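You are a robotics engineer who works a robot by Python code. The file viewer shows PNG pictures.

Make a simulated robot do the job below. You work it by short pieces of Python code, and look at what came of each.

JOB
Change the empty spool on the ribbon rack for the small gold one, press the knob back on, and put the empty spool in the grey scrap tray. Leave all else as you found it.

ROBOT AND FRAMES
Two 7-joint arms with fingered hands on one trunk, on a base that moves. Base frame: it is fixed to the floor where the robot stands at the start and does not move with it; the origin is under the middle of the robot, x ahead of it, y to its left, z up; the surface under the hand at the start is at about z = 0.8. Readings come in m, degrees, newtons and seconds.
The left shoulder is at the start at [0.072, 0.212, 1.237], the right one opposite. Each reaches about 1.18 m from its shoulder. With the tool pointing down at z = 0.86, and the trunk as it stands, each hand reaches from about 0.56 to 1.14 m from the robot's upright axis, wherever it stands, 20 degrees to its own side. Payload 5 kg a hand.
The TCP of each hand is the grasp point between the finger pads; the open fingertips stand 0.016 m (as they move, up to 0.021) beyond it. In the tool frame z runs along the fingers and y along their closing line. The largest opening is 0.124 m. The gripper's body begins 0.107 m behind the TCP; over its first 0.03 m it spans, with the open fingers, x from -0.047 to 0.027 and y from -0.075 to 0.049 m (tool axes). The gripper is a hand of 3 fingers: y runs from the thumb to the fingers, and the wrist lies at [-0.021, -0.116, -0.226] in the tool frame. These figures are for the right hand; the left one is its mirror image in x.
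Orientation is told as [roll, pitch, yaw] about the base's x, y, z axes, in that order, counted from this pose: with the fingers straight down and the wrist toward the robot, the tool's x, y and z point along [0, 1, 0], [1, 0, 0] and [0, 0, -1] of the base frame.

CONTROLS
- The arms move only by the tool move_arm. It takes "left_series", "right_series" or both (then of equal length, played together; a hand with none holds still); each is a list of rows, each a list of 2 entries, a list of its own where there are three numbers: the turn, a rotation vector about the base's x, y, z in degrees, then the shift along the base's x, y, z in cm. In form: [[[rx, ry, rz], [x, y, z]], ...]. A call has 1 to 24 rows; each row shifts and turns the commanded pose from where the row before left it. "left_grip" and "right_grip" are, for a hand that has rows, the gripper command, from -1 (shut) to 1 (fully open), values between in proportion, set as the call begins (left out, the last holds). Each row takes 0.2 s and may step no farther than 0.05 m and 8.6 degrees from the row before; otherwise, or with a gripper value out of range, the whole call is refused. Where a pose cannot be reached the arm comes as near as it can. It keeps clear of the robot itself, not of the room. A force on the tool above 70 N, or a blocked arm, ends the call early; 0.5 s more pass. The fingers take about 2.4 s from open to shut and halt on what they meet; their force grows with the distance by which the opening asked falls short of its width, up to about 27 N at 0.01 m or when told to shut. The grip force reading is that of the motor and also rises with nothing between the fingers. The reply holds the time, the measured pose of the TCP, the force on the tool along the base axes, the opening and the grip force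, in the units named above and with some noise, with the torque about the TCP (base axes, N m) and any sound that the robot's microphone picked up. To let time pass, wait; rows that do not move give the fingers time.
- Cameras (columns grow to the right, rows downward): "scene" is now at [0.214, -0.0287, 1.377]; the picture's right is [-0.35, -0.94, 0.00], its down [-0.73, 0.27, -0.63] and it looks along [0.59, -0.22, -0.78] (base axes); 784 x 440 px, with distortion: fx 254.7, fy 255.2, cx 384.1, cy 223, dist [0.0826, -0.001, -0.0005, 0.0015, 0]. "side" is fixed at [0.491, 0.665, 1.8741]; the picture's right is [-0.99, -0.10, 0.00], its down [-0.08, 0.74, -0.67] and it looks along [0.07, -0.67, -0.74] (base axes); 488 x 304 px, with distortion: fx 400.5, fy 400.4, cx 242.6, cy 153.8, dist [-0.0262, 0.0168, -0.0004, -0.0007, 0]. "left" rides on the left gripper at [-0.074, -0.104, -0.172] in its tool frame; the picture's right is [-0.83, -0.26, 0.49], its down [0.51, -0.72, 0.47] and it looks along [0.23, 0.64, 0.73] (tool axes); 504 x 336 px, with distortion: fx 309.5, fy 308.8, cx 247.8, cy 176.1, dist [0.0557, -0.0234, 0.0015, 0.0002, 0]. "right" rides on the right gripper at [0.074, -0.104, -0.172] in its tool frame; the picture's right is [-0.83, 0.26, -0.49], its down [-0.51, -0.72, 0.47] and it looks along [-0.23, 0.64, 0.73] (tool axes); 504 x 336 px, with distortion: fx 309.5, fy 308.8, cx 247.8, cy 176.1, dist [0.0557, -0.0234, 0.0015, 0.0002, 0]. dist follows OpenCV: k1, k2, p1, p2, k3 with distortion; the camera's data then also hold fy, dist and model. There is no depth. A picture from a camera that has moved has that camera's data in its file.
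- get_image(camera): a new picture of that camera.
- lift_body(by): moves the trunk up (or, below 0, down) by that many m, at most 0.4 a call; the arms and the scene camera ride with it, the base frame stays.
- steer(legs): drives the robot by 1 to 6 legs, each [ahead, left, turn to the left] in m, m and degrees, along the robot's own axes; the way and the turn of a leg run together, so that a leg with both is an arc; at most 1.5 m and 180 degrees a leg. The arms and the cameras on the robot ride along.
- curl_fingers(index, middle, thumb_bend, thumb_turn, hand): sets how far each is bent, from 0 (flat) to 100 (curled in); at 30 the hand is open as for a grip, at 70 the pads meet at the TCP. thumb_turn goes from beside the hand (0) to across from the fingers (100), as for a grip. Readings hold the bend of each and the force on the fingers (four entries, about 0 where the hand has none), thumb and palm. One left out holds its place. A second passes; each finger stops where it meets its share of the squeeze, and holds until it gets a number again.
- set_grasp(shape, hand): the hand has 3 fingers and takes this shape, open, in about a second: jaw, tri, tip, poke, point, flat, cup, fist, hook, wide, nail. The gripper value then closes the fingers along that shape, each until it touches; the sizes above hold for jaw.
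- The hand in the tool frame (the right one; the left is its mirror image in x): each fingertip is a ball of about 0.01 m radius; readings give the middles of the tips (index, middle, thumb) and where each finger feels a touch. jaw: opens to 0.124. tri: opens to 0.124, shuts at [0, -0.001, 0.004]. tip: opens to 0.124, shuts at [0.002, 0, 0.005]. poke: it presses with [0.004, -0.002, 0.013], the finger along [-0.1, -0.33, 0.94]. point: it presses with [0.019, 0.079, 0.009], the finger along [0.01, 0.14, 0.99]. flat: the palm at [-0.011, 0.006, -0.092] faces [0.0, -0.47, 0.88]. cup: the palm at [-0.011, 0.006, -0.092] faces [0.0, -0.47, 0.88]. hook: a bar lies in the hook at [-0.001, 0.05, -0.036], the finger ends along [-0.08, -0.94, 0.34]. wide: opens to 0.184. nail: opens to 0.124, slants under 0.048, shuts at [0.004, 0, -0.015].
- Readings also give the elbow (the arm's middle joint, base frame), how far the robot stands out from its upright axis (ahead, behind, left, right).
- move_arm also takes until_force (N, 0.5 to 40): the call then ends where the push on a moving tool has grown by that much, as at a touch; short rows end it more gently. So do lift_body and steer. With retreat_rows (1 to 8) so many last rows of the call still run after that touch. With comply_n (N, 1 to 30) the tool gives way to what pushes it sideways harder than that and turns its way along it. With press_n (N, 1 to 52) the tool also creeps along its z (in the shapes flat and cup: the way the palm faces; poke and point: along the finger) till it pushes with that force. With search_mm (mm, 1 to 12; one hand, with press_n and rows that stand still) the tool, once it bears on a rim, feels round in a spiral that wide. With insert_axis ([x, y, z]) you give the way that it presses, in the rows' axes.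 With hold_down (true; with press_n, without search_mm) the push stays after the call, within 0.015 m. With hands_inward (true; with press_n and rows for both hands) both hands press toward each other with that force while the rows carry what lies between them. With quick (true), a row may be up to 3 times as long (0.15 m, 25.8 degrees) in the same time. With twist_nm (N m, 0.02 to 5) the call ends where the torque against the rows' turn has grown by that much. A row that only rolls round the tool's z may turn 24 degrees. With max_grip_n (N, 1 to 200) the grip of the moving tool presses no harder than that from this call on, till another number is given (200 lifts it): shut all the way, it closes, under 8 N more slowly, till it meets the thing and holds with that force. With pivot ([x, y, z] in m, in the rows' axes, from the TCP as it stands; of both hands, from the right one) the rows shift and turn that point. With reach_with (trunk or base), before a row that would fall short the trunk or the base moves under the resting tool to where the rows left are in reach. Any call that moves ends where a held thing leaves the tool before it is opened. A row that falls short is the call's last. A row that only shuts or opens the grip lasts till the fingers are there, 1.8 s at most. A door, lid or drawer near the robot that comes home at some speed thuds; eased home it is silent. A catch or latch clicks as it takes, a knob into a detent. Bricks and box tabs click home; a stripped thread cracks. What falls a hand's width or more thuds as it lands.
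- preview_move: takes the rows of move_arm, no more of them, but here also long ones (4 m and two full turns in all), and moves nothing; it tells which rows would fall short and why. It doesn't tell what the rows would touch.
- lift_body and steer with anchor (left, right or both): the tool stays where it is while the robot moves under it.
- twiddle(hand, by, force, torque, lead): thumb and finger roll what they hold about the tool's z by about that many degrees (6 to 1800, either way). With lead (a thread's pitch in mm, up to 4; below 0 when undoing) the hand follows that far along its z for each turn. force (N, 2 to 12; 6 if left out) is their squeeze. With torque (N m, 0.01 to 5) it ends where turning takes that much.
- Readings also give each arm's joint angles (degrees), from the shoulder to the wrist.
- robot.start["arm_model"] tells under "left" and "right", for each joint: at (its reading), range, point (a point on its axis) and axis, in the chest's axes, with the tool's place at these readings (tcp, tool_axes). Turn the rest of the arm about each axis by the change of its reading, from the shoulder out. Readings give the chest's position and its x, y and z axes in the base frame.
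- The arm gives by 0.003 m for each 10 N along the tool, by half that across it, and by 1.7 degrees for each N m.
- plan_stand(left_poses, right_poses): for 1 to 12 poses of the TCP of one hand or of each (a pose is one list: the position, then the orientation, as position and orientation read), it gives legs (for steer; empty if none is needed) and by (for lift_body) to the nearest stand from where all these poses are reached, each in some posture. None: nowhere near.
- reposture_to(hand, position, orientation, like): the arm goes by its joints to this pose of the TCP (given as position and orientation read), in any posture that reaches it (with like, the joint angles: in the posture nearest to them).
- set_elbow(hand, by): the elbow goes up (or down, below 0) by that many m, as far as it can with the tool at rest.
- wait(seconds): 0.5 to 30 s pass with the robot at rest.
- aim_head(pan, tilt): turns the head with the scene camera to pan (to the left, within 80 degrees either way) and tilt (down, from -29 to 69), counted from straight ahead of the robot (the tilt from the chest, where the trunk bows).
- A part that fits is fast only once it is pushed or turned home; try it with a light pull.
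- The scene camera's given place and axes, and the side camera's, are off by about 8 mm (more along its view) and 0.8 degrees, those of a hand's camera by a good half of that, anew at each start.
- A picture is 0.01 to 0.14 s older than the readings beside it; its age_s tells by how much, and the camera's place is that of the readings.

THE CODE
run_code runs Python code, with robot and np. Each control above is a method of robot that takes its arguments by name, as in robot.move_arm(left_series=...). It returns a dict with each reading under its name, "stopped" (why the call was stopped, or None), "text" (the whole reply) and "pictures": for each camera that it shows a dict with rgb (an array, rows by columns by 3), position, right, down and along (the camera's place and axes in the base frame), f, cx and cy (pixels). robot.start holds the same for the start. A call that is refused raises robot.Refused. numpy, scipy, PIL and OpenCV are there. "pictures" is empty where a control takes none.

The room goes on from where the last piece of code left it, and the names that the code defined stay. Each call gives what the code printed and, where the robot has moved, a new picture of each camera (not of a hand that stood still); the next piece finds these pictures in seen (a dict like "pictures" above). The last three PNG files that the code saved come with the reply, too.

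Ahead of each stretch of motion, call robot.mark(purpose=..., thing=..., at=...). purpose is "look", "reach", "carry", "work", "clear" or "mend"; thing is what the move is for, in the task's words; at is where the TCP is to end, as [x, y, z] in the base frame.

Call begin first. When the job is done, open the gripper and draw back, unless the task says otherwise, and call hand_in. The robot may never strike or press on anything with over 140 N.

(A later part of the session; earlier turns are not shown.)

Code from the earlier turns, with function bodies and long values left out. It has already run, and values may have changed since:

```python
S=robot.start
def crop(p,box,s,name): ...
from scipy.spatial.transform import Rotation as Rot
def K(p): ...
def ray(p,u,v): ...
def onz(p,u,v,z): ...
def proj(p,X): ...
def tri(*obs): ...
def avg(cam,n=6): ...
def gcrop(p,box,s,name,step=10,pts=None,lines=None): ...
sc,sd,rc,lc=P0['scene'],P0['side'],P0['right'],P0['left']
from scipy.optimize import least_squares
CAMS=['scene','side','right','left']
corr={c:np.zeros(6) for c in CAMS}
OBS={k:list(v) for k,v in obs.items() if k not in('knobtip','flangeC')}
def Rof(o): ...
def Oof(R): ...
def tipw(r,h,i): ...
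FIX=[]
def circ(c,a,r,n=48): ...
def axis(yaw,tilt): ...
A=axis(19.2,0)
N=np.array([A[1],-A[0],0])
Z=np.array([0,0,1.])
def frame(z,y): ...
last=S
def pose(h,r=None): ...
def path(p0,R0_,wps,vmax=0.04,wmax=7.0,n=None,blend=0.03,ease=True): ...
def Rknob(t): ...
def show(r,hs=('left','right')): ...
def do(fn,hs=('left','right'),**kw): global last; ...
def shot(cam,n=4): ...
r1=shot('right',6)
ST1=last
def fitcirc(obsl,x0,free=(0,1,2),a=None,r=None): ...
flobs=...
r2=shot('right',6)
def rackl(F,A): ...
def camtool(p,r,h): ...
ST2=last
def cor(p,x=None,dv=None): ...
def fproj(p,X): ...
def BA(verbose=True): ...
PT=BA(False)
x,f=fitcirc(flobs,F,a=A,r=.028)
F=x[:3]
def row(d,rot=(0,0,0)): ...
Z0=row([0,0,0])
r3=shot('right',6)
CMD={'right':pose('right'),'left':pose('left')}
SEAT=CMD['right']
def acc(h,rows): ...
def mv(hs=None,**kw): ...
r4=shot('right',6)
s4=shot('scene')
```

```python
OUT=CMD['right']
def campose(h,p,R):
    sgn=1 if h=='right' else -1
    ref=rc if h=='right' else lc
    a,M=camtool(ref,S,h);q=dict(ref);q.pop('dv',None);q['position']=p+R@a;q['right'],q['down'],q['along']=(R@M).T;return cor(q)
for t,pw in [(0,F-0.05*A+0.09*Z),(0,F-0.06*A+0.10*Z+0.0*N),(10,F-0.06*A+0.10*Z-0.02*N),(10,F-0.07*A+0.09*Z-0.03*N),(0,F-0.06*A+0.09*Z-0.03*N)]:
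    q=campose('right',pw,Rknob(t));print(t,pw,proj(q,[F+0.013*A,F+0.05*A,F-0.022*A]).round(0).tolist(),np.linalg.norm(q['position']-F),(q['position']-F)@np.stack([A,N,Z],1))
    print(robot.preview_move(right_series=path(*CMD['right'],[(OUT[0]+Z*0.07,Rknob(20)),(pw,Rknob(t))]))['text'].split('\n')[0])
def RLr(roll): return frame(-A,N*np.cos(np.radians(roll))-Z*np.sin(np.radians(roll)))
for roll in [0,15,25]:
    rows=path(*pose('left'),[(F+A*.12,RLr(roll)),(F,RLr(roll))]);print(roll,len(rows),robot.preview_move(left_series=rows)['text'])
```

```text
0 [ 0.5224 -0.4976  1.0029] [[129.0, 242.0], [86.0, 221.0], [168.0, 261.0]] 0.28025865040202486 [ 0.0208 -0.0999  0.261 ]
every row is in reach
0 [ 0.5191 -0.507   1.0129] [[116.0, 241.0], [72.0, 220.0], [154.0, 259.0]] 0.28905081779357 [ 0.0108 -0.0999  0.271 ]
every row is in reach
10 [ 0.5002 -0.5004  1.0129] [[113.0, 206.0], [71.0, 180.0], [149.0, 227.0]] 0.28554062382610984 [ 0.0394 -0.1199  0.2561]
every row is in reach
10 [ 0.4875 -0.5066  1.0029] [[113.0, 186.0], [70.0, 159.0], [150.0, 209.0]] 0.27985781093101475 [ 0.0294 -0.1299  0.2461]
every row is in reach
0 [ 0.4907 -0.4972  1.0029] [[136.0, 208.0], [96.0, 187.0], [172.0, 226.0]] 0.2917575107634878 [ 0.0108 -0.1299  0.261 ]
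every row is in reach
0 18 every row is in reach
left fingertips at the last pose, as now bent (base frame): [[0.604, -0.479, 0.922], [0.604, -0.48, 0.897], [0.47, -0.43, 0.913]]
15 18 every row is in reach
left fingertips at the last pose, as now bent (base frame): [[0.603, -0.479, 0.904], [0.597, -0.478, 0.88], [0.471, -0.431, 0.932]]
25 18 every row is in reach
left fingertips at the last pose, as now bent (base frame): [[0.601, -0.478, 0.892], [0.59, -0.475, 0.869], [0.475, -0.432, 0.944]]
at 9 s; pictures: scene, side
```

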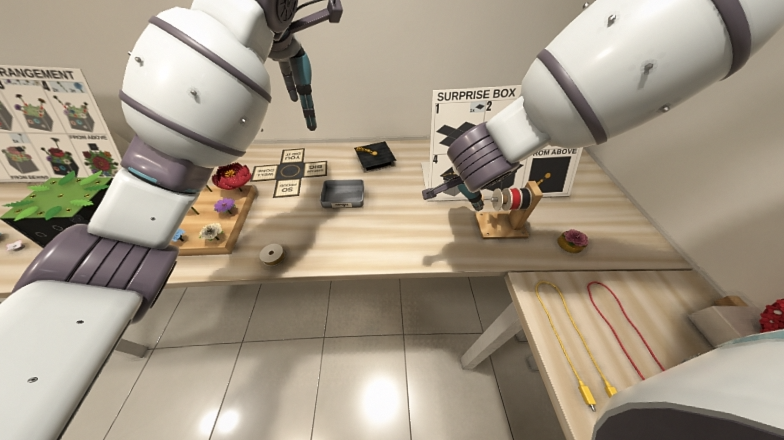

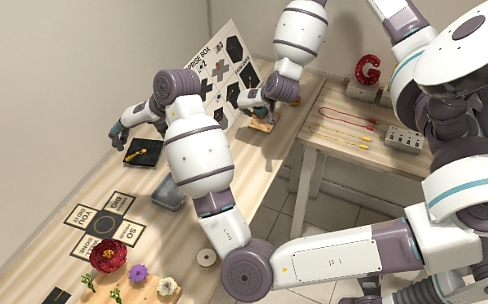

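```python
WAIT=(F-0.05*A+0.09*Z,Rknob(0))
robot.mark(purpose='carry',thing='knob',at=[float(v) for v in WAIT[0]])
mv(right_series=path(*CMD['right'],[(OUT[0]+Z*0.075+A*0.003,Rknob(18)),WAIT],vmax=0.03,blend=0.025))
RL=RLr(15)
Ec=F-RL[:,0]*0.003   # TCP so that the spool sits between the three tips
robot.mark(purpose='reach',thing='empty spool',at=[float(v) for v in Ec])
mv(left_series=path(*CMD['left'],[(Ec+A*0.15+Z*0.02,RL),(Ec+A*0.055,RL)]),left_grip=0.4)
l5=shot('left',6);r5=shot('right',6);s5=shot('scene');ST5=last
```

```text
t 11.4 stopped None
right pos [0.5235, -0.4957, 1.0042] ori [0.3, 0.4, -18.9] F [1.2, 0.5, -0.1] M [-0.01, 0.02, -0.04] open 0.0207 gf 26.8
   ff [25.6, 0.0, 0.0, 0.0, 25.6, 0.1] tips [[0.0014, 0.0173, 0.0056], [-0.0129, -0.003, -0.0712], [0.0, -0.023, 0.0029]] q [35.4, 121.9, -29.5, 133.6, 56.8, -37.8, 80.7] elbow [0.0696, -0.6275, 1.475]
  > right_touch: [[0.0026, 0.011, 0.003], -, [0.0011, -0.0149, 0.0015]]
  > right joints allow a turn about the tool's z of: [130.0, -360.0]
   meas-cmd [1.137  1.879  1.3002] [0.4141 0.2802 0.299 ]
   F(A,N,Z) 0.8668281612050404 0.9688183209156858 -0.1  pos rel F [-0.0479  0.0005  0.0913]
t 15.3 stopped None
left pos [0.5598, -0.3992, 0.9158] ori [-90.2, 15.1, -19.4] F [0.0, 1.2, 0.3] M [0.03, 0.0, 0.01] open 0.0848 gf 0.1
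   ff [0.0, 0.1, 0.0, 0.1, 0.0, 0.0] tips [[-0.0084, 0.0526, 0.0047], [0.0152, 0.0535, 0.0051], [-0.0002, -0.0537, 0.003]] q [50.9, 2.7, -52.8, 98.5, 51.3, -32.5, 74.0] elbow [0.2818, 0.2061, 0.8038]
  > right_touch: [[0.0031, 0.0111, 0.0026], -, [0.001, -0.0146, 0.001]]
  > left joints allow a turn about the tool's z of: [20.0, -140.0]
   meas-cmd [ 2.1727 -0.5252  0.0025] [-0.1492  0.1582 -0.1481]
   F(A,N,Z) 1.1332516442849774 -0.39463997608629986 0.3  pos rel F [0.0552 0.003  0.0029]
at 15 s; pictures: scene, right, left, side
```

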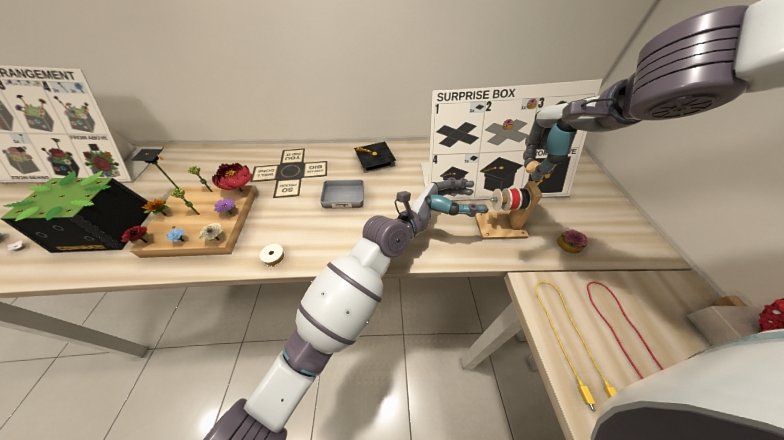

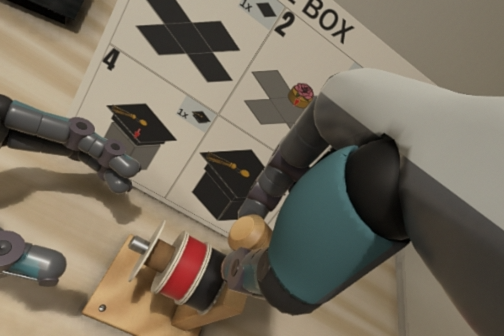

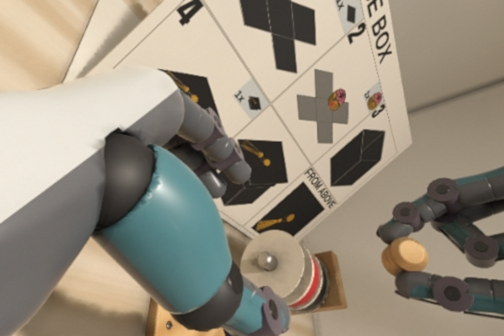

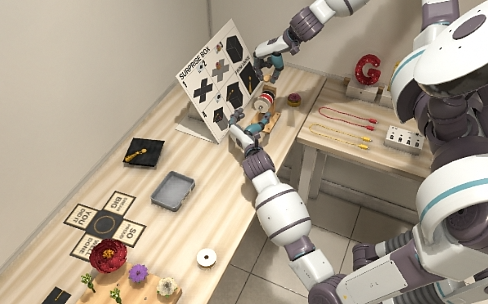

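```python
def rodl(F,A): return [circ(F+A*s,A,r) for s,r in [(0.0,.028),(-.021,.028),(0.0,.006),(0.013,.006)]]
gcrop(cor(l5),(225,215,355,336),8,'a.png',lines=rodl(F,A),pts=[tipw(last,'left',i) for i in range(3)])
gcrop(cor(r5),(85,195,235,330),7,'b.png',lines=rodl(F,A),pts=[PT['screwA']])
gcrop(cor(l5),(150,0,450,260),4,'c.png',pts=[PT[k] for k in ['btn5','btn6','x2','x4','grid1']]+[tipw(last,'left',i) for i in range(3)])
```

```text
at 15 s; pictures: a.png, b.png, c.png
```

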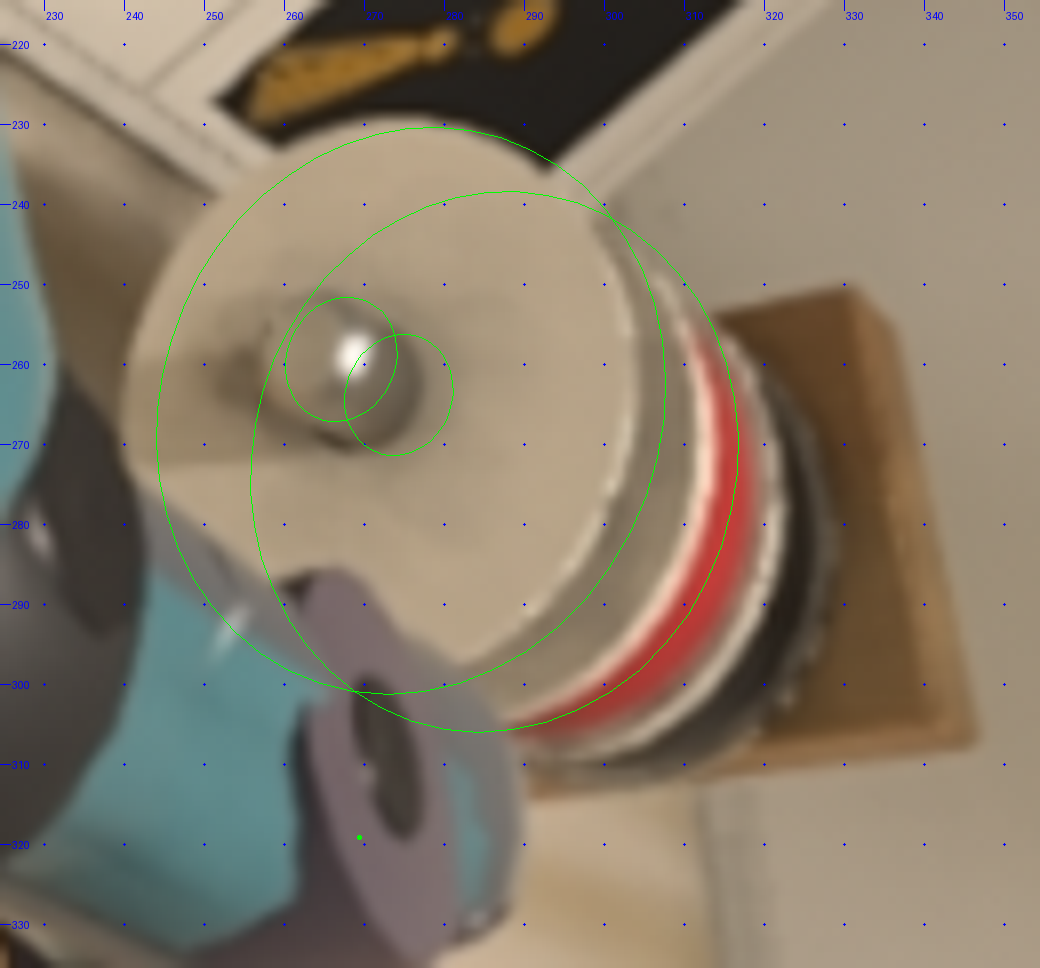

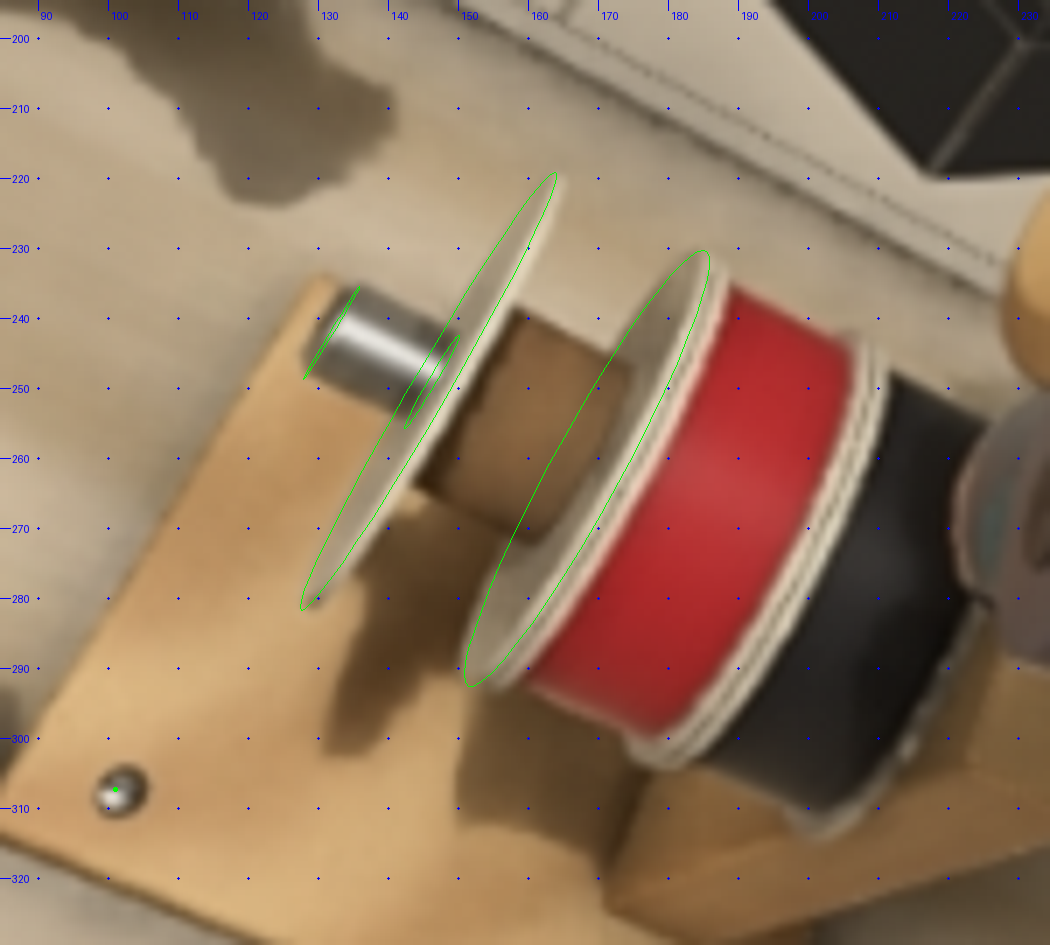

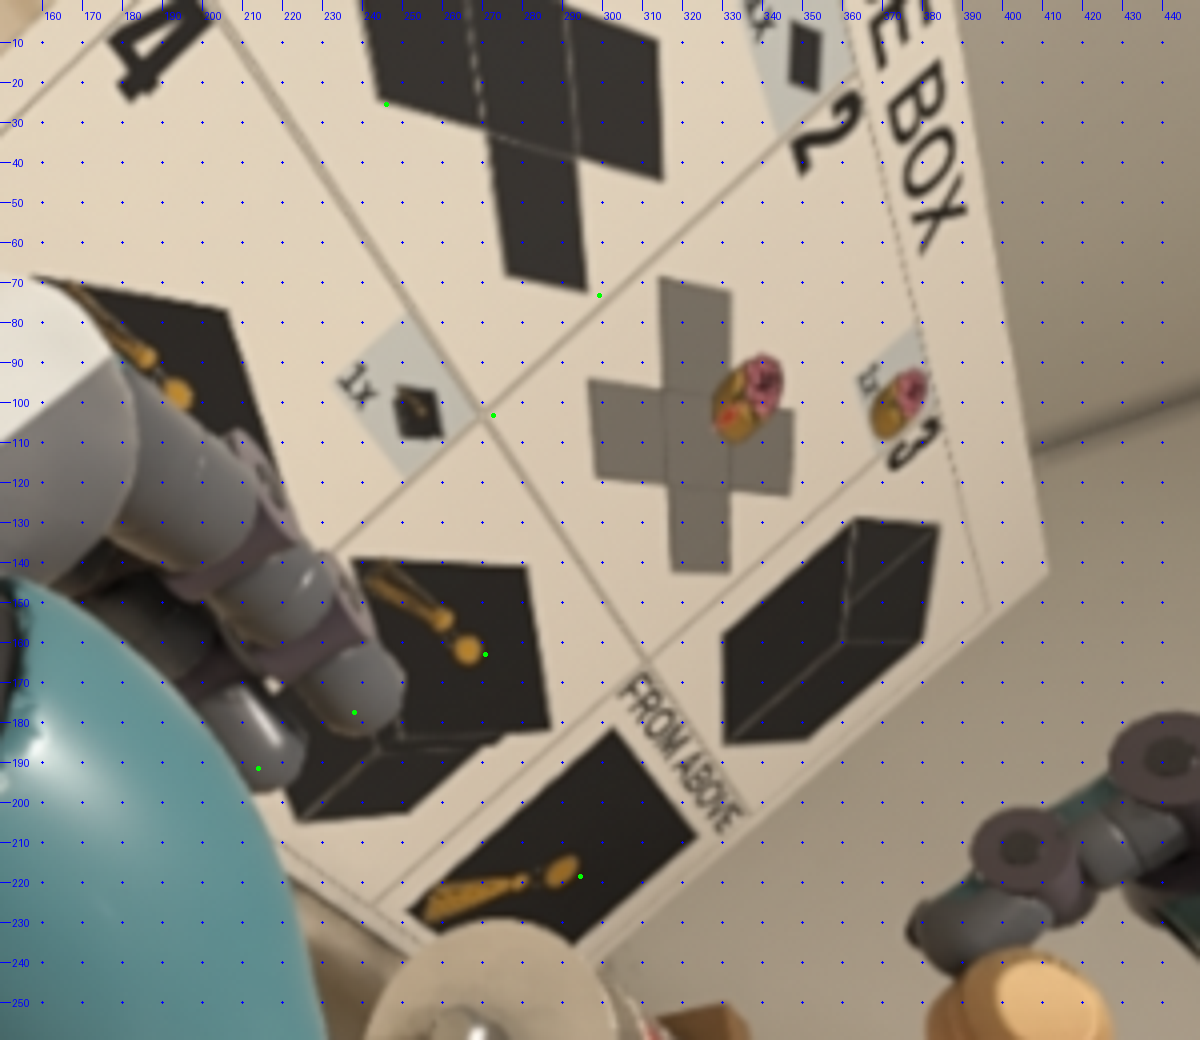

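```python
for k,uv in {'x4':(243.4,24.8),'x2':(296.3,72.6),'grid1':(270,102.8),'btn5':(266.3,161.9),'btn6':(289.8,217.2),'hat5':(236.7,138.6),'btn4':(193.6,98),'hat5b':(223.4,205.2),'post_ff':(331.3,250),'post_nf':(346.5,307)}.items():
    if k not in('post_nf','post_ff'): OBS[k].append((l5,*uv))
OBS['screwA'].append((r5,101.9,307.4))
gcrop(cor(r5),(70,0,330,230),4,'a.png',pts=[PT[k] for k in ['btn5','btn4','x2','x4','x3','grid1','hat5','hat4a','hat4b','hat5b']])
gcrop(cor(l5),(140,290,240,336),8,'b.png',pts=[PT[k] for k in ['screwA','screwB','screwC']])
gcrop(cor(s5),(250,235,295,272),22,'c.png',5)
```

```text
at 15 s; pictures: a.png, b.png, c.png
```

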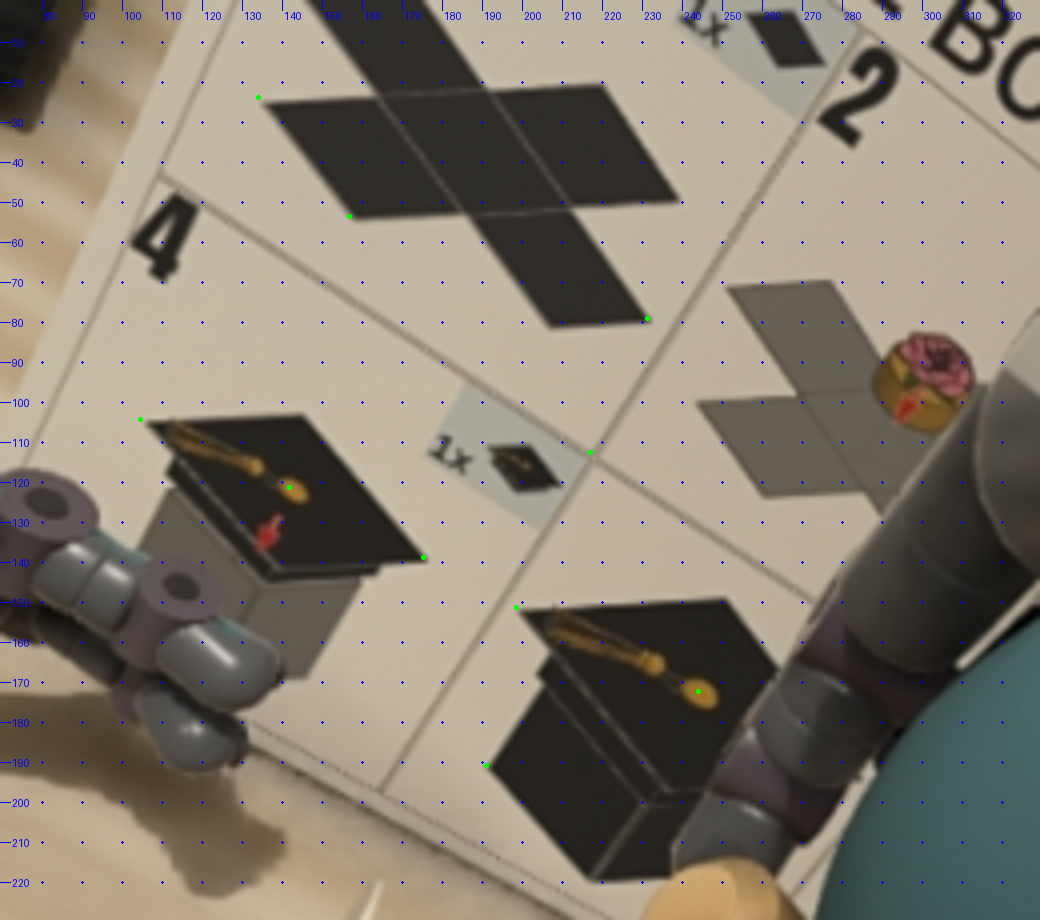

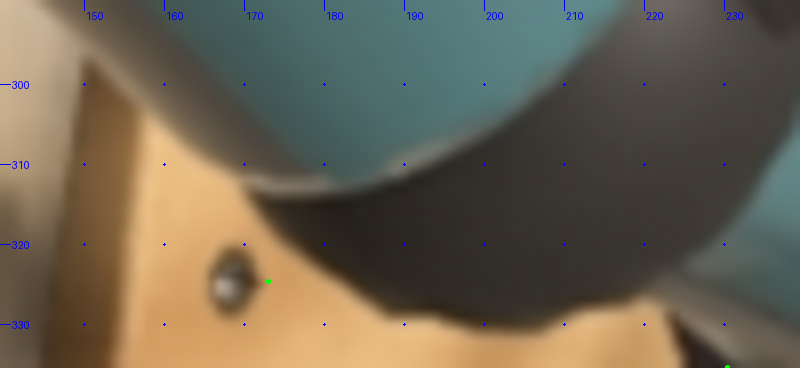

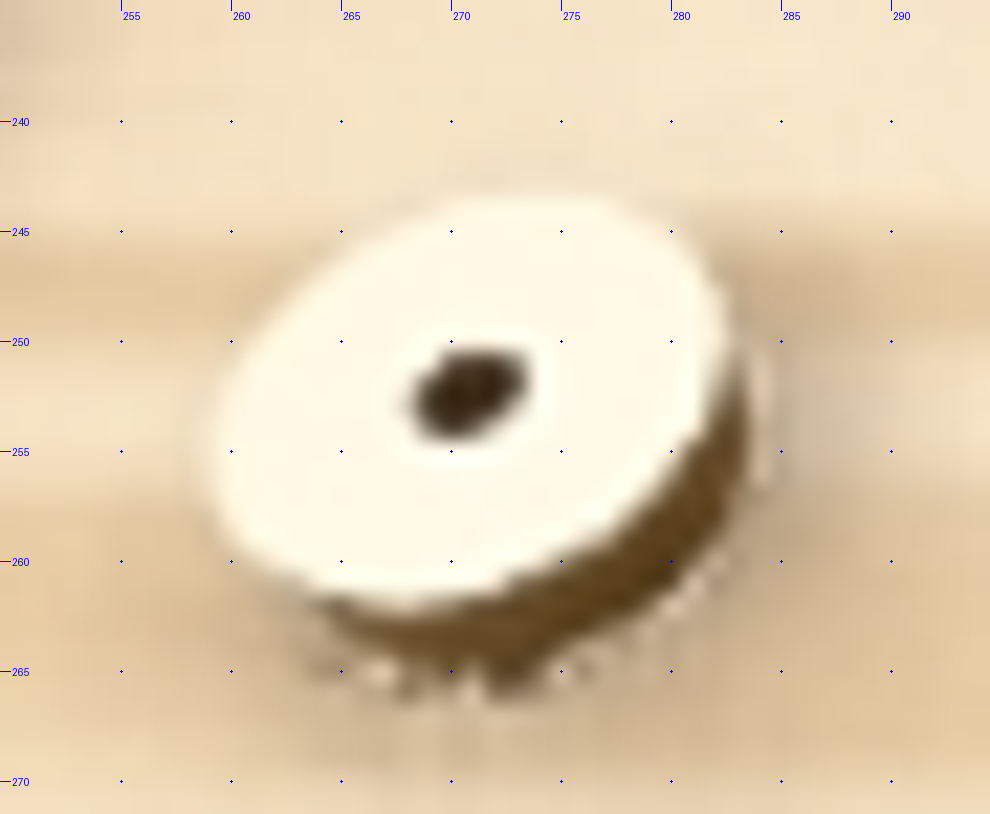

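```python
for k,uv in {'x3':(134.3,25.2),'x4':(157.6,54.6),'x2':(232.3,79.8),'grid1':(217.7,114),'hat4a':(105.3,105),'hat4b':(176.5,139.7),'btn4':(142.8,121.7),'hat5':(198.6,151.7),'btn5':(244.6,172.7),'hat5b':(191.2,191.3)}.items(): OBS[k].append((r5,*uv))
OBS['screwA'].append((l5,168.6,324.5))
PT=BA(False)
flobs2=flobs+[(l5,[(275,229),(259,233),(246,246),(239.7,264),(240.5,273),(292.5,236),(301.5,248),(303.5,260),(300.5,277),(291,291),(282,297.5)],0,None),
              (r5,[(164,219.2),(127.8,281.3)],0,None)]
x,f=fitcirc(flobs2,F,a=A,r=.028);print(x,f);F=x[:3]
gcrop(cor(l5),(225,215,355,336),8,'a.png',lines=rodl(F,A),pts=[tipw(last,'left',i) for i in range(3)])
gcrop(cor(r5),(0,140,235,330),5,'b.png',lines=rodl(F,A),pts=[tipw(last,'left',i) for i in range(3)])
B=np.stack([A,N,Z],1)
for i in range(3): print((tipw(last,'left',i)-F)@B)
print((CMD['left'][0]-F)@B,(CMD['right'][0]-F)@B, (SEAT[0]-F)@B)
```

```text
scene [ 0.0041 -0.0013 -0.0049] [-0.0125 -0.2782  0.8342]
side [-0.0005  0.0007 -0.0026] [0.1449 0.0938 0.2478]
right [0.0005 0.0006 0.0043] [-0.3914  0.3283  0.0713]
left [0.0009 0.0025 0.0016] [-0.2435 -0.0214 -0.2687]
  view scene [ 0.0001 -0.     -0.    ] [-0.0011 -0.0242  0.0587]
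  view right [-0.      0.0003  0.0004] [-0.111   0.0062  0.0271]
  view side [-0.  0. -0.] [0.0001 0.0001 0.0002]
  view right [ 0.0006 -0.0001 -0.0001] [-0.0063  0.1615  0.0298]
  view right [-0.0004 -0.0001 -0.    ] [-0.0046 -0.0363 -0.0364]
  view right [-0.     -0.0001 -0.0002] [ 0.0201 -0.0287  0.0005]
  view left [ 0.0001  0.0001 -0.    ] [-0.0099  0.0285 -0.008 ]
  view left [-0.0001  0.0001  0.    ] [-0.0574 -0.035  -0.0653]
screwA [ 0.5074 -0.4354  0.8144] [0.2, 0.2, 0.3, 0.2, 0.3, 0.1, 0.4]
screwB [ 0.4769 -0.5216  0.8148] [0.1, 0.1, 0.0]
screwC [ 0.5734 -0.4591  0.8139] [0.2, 0.2, 0.1, 0.1]
gold [0.6554 0.1207 0.8193] [0.1, 0.1]
ring [0.9959 0.0323 0.7995] [0.1, 0.2, 0.2]
hat5b [ 0.6426 -0.5074  0.84  ] [0.3, 0.8, 1.1, 1.4, 27.6, 0.4]
[ 0.539  -0.4499  0.9109  0.0283] [0.4118 0.9631 0.1487 0.4017 1.0705 0.0596 0.2525 0.1195 0.1065 0.0403
 0.1212 0.4645 0.2964 0.2213 0.549  0.1232 0.2394 0.0501 0.3116 0.2292
 0.6054 0.3486 0.2674 0.549  0.2751 0.2605 0.2228 0.2421 0.3553 0.2454
 0.2043 0.3723 0.0277]
[ 0.0499  0.0559 -0.0007]
[ 0.0494  0.0506 -0.0237]
[ 0.0519 -0.0488  0.0191]
[0.0545 0.0007 0.0049] [-0.0505 -0.      0.092 ] [ 0.0139 -0.0004  0.0002]
at 15 s; pictures: a.png, b.png
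```

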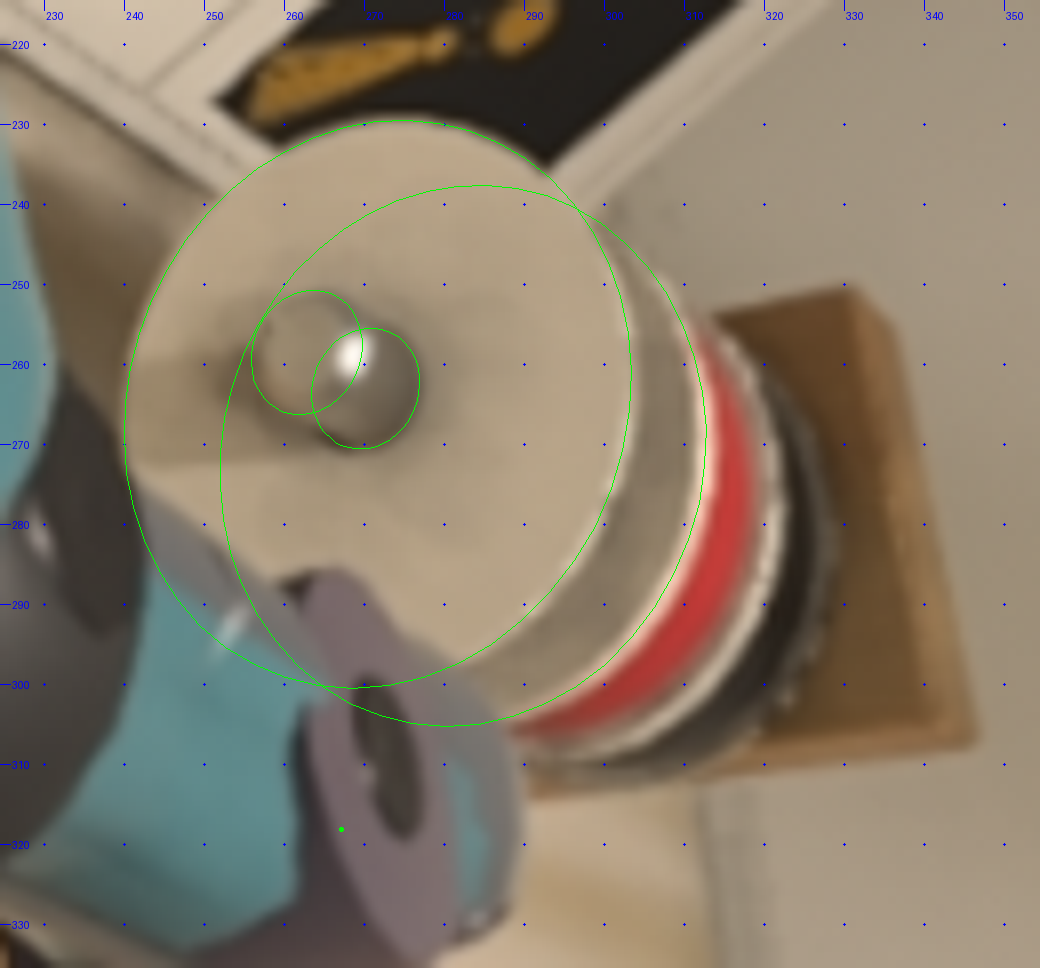

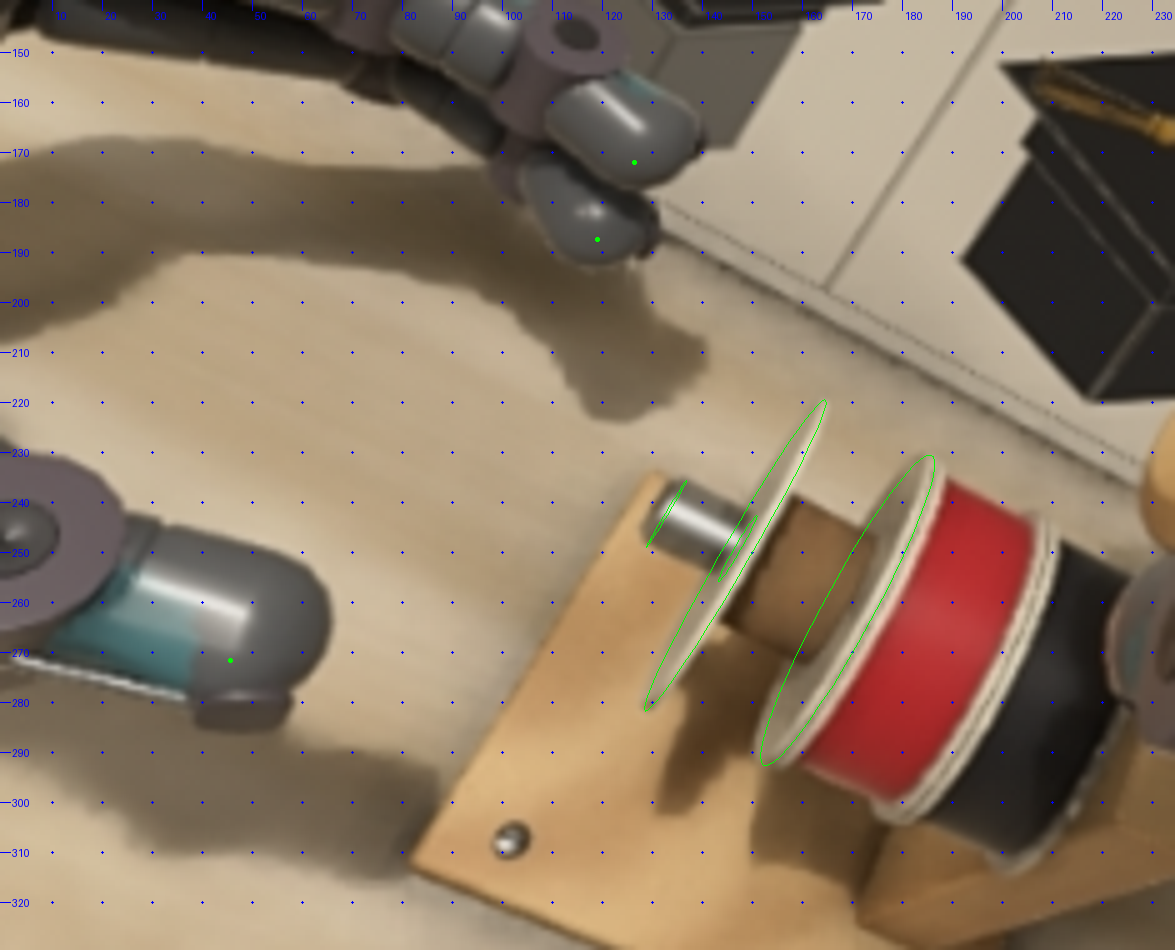

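```python
OBS['hat5b']=[o for o in OBS['hat5b'] if o[0] is not l5]
FIX=[(r5,127.5,166,tipw(ST5,'left',0),1.5),(r5,120,182,tipw(ST5,'left',1),1.5),(r5,50,265,tipw(ST5,'left',2),3),
     (l5,239,172,tipw(ST5,'left',0),1.5),(l5,214.5,187,tipw(ST5,'left',1),1.5),
     (rc,261.3,158.4,tipw(S,'right',0),1.5),(rc,285.2,172.8,tipw(S,'right',1),1.5),
     (lc,233.1,155.2,tipw(S,'left',0),1.5),(lc,210,169.7,tipw(S,'left',1),1.5),
     (r1,260.5,193.5,tipw(ST1,'right',0),1.5),(r2,258.3,198.3,tipw(ST2,'right',0),1.5)]
PT=BA(False)
for p,u,v,X,s_ in FIX: print('fix',p['cam'],proj(cor(p),X)[0]-[u,v])
x,f=fitcirc(flobs2,F,a=A,r=.028);print(x,f.max());F=x[:3]
print((CMD['left'][0]-F)@B,(SEAT[0]-F)@B)
```

```text
scene [ 0.0052  0.0005 -0.0092] [-0.1595 -0.3736  0.8366]
side [ 0.0005  0.0017 -0.0057] [0.1034 0.1882 0.1343]
right [0.0006 0.0041 0.0025] [-0.312   0.1061  0.0364]
left [-0.0012  0.005  -0.0003] [-0.4218  0.1386 -0.3441]
  view scene [ 0.0001  0.     -0.0001] [-0.0142 -0.0317  0.0588]
  view right [-0.      0.0002  0.0002] [-0.1161  0.0083  0.0256]
  view side [ 0.  0. -0.] [0.0001 0.0002 0.0001]
  view right [ 0.0005 -0.     -0.0001] [0.0156 0.0943 0.0377]
  view right [-0.0007 -0.0001  0.    ] [ 0.0098 -0.1225 -0.0359]
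  view right [ 0.0002  0.0001 -0.0002] [ 0.0021  0.0468 -0.0165]
  view left [0.0002 0.     0.    ] [-0.0328  0.1121 -0.0576]
  view left [-0.0003  0.0002 -0.    ] [-0.0687 -0.0666 -0.0304]
screwA [ 0.5036 -0.4352  0.8125] [0.3, 0.1, 0.3, 0.1, 0.3, 0.1, 0.3]
screwB [ 0.4733 -0.5218  0.8128] [0.1, 0.1, 0.0]
screwC [ 0.5699 -0.4586  0.8122] [0.2, 0.3, 0.1, 0.1]
gold [0.6515 0.1234 0.819 ] [0.0, 0.0]
ring [0.9922 0.0352 0.7988] [0.1, 0.1, 0.1]
fix right [0.1836 2.0747]
fix right [0.3691 1.6022]
fix right [-1.9307  0.0534]
fix left [-1.3252 -0.044 ]
fix left [-0.7905 -0.9986]
fix right [ 0.4677 -0.637 ]
fix right [-0.1239  0.0199]
fix left [-0.2387  0.1951]
fix left [-1.1903  0.2855]
fix right [1.3343 0.2403]
fix right [1.2634 0.4635]
[ 0.5355 -0.45    0.9093  0.0284] 1.2048267226241391
[0.0558 0.004  0.0065] [0.0151 0.0029 0.0018]
at 15 s; pictures: none, as the robot has not moved
```

```python
Ec=F-RL[:,0]*0.003-A*0.001
robot.mark(purpose='reach',thing='empty spool',at=[float(v) for v in Ec])
mv(left_series=path(*CMD['left'],[(Ec+A*0.025,RL),(Ec,RL)],vmax=0.015,blend=0.01),left_grip=0.2)
mv(left_series=[Z0]*5,left_grip=-1,max_grip_n=10)
l6=shot('left',6);r6=shot('right',6);ST6=last
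gcrop(cor(l6),(180,160,340,336),6,'a.png',lines=rodl(F,A),pts=[tipw(last,'left',i) for i in range(3)])
gcrop(cor(r6),(60,170,235,330),6,'b.png',lines=rodl(F,A),pts=[tipw(last,'left',i) for i in range(3)])
```

```text
t 16.8 stopped None
left pos [0.5353, -0.4504, 0.913] ori [-90.1, 15.0, -19.3] F [0.3, -0.1, 0.3] M [0.02, 0.0, -0.01] open 0.073 gf 0.0
   ff [0.1, 0.0, 0.1, 0.0, 0.0, 0.0] tips [[-0.0076, 0.0456, 0.0053], [0.0158, 0.0476, 0.0049], [-0.0001, -0.0478, 0.0039]] q [51.2, -1.4, -56.6, 95.7, 43.8, -30.4, 79.6] elbow [0.2811, 0.1731, 0.8086]
  > right_touch: [[0.003, 0.0117, 0.0037], -, [0.0008, -0.0156, 0.0013]]
  > left joints allow a turn about the tool's z of: [300.0, -140.0]
   meas-cmd [-0.6077  0.8246  0.7748] [-0.0912  0.0318 -0.0741]
   F(A,N,Z) 0.004222356997826849 0.31619957574510266 0.3  pos rel F [-0.0004 -0.0001  0.0037]
t 19.3 stopped None
left pos [0.5358, -0.4499, 0.9133] ori [-90.1, 15.0, -19.3] F [1.1, -0.1, 1.1] M [0.02, -0.02, -0.03] open 0.0386 gf 7.3
   ff [5.6, 4.9, 0.0, 0.1, 8.3, 0.0] tips [[-0.0086, 0.0273, 0.0052], [0.0161, 0.0278, 0.0046], [-0.0001, -0.0322, 0.0033]] q [51.2, -1.3, -56.6, 95.7, 43.9, -30.5, 79.5] elbow [0.2833, 0.1718, 0.8082]
  > left_touch: [[-0.0072, 0.0255, -0.0024], [0.0128, 0.0255, 0.0137], [-0.0003, -0.0265, -0.0018]]
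  > right_touch: [[0.0026, 0.0101, 0.0025], -, [0.0011, -0.0147, 0.0018]]
  > left joints allow a turn about the tool's z of: [300.0, -140.0]
   meas-cmd [-0.1077  1.3246  1.0748] [-0.0912  0.0318 -0.0741]
   F(A,N,Z) 0.1113924241913356 0.2894680083062333 0.33  pos rel F [0.0002 0.0002 0.004 ]
at 19 s; pictures: scene, left, side, a.png, b.png
```

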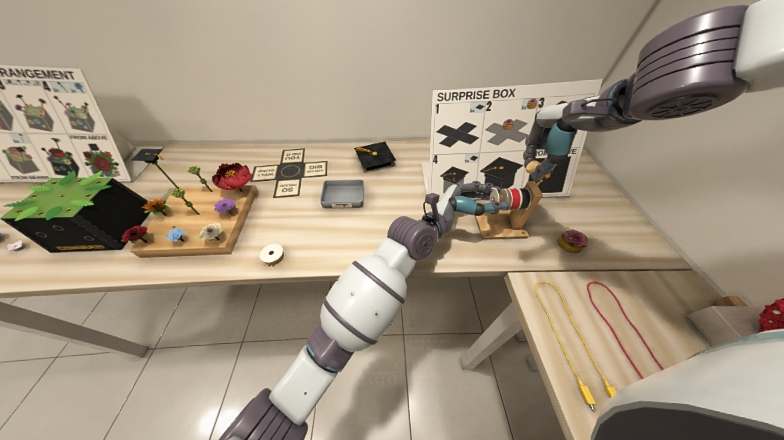

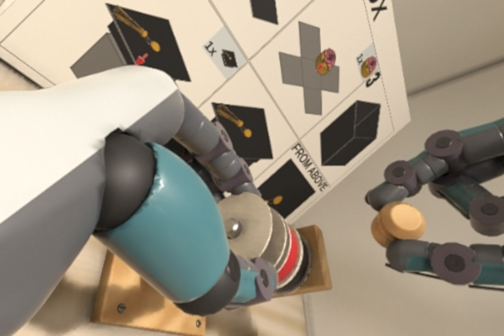

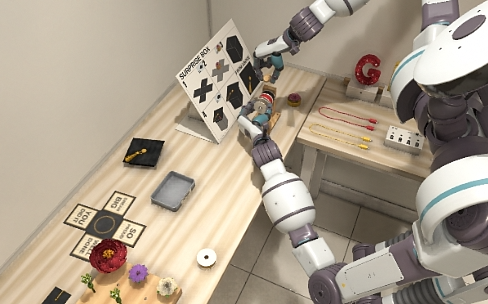

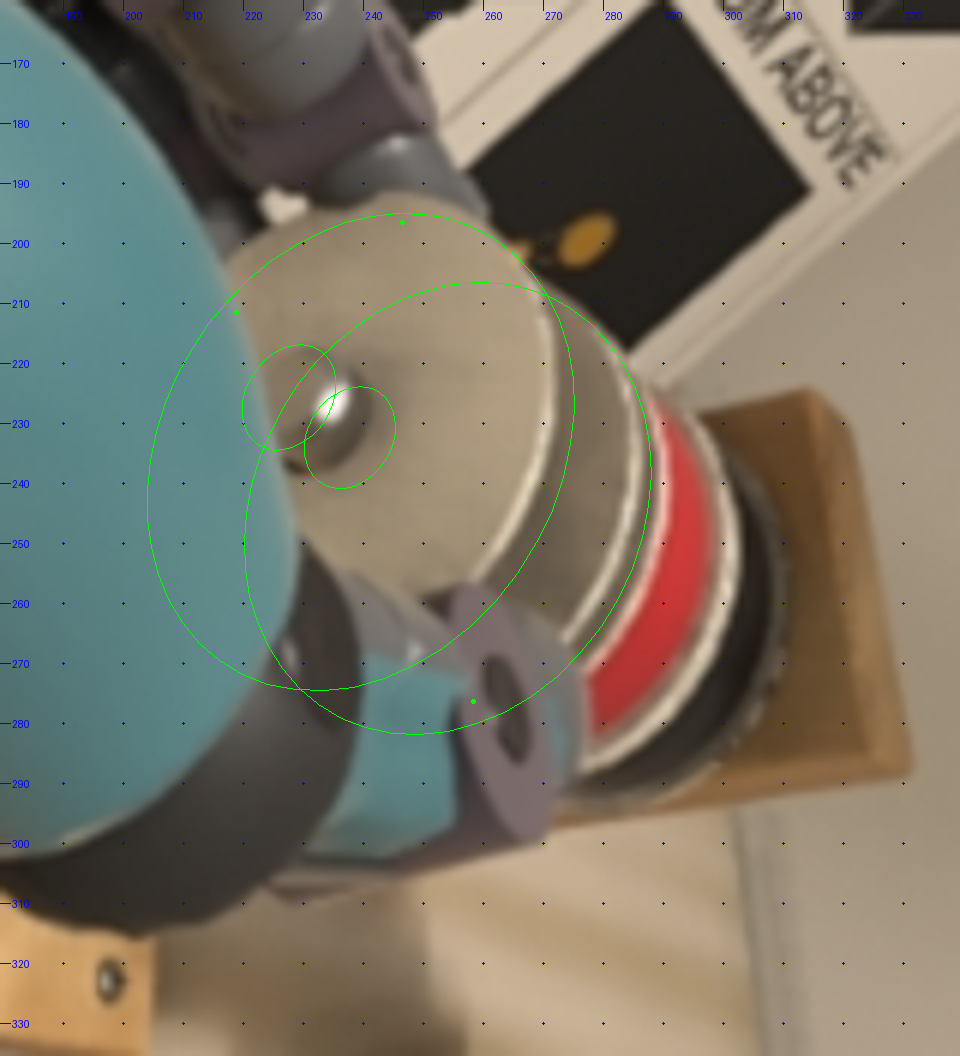

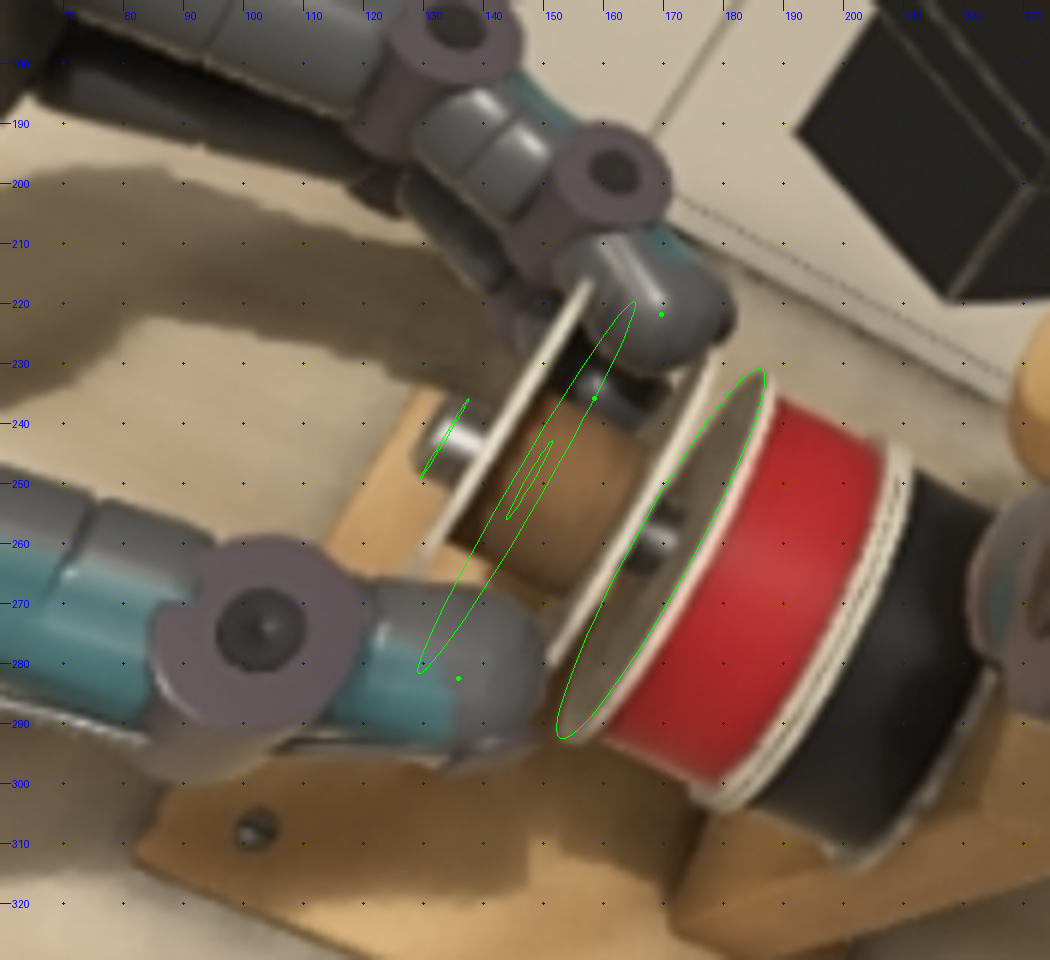

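```python
EG=CMD['left']
RV=Rof([0,0,-15])
PARK=np.array([0.65,-0.03,0.8155])
robot.mark(purpose='work',thing='empty spool',at=[float(v) for v in EG[0]+A*0.045])
mv(left_series=[row(A*d) for d in [.004,.007,.010,.012,.012]])
l7=shot('left',6);r7=shot('right',6);ST7=last
gcrop(cor(l7),(180,160,340,336),6,'a.png',lines=rodl(F,A)[3:],pts=[tipw(last,'left',i) for i in range(3)])
gcrop(cor(r7),(40,150,235,330),6,'b.png',lines=rodl(F,A),pts=[tipw(last,'left',i) for i in range(3)])
rows=path(*CMD['left'],[(CMD['left'][0]+A*0.05+Z*0.01,RL),(PARK+Z*0.09-A*0.03,RV),(PARK+Z*0.012,RV)])
print(len(rows),robot.preview_move(left_series=rows)['text'])
```

```text
t 20.8 stopped None
left pos [0.5503, -0.4085, 0.9118] ori [-90.1, 15.0, -19.2] F [-0.4, -1.2, -0.3] M [0.0, -0.02, 0.02] open 0.0394 gf 10.1
   ff [7.4, 6.5, 0.1, 0.0, 10.9, 0.0] tips [[-0.0082, 0.0268, 0.0048], [0.0161, 0.0278, 0.0046], [-0.0001, -0.0322, 0.0033]] q [52.0, 3.4, -55.7, 98.5, 48.4, -30.3, 78.1] elbow [0.2874, 0.2072, 0.8093]
  > left_touch: [[-0.0062, 0.0251, -0.0001], [0.0123, 0.0261, 0.0136], [0.0002, -0.0274, -0.0015]]
  > right_touch: [[0.0027, 0.0111, 0.0031], -, [0.0005, -0.0149, 0.0011]]
  > left joints allow a turn about the tool's z of: [300.0, -140.0]
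   meas-cmd [-0.4067  0.2276 -0.4252] [-0.0912  0.0318  0.0259]
   F(A,N,Z) -1.2647983029804106 0.01688942799130739 -0.3  pos rel F [0.0441 0.0003 0.0025]
18 every row is in reach
left fingertips at the last pose, as now bent (base frame): [[0.674, -0.044, 0.822], [0.681, -0.021, 0.822], [0.619, -0.021, 0.824]]
at 21 s; pictures: scene, left, side, a.png, b.png
```

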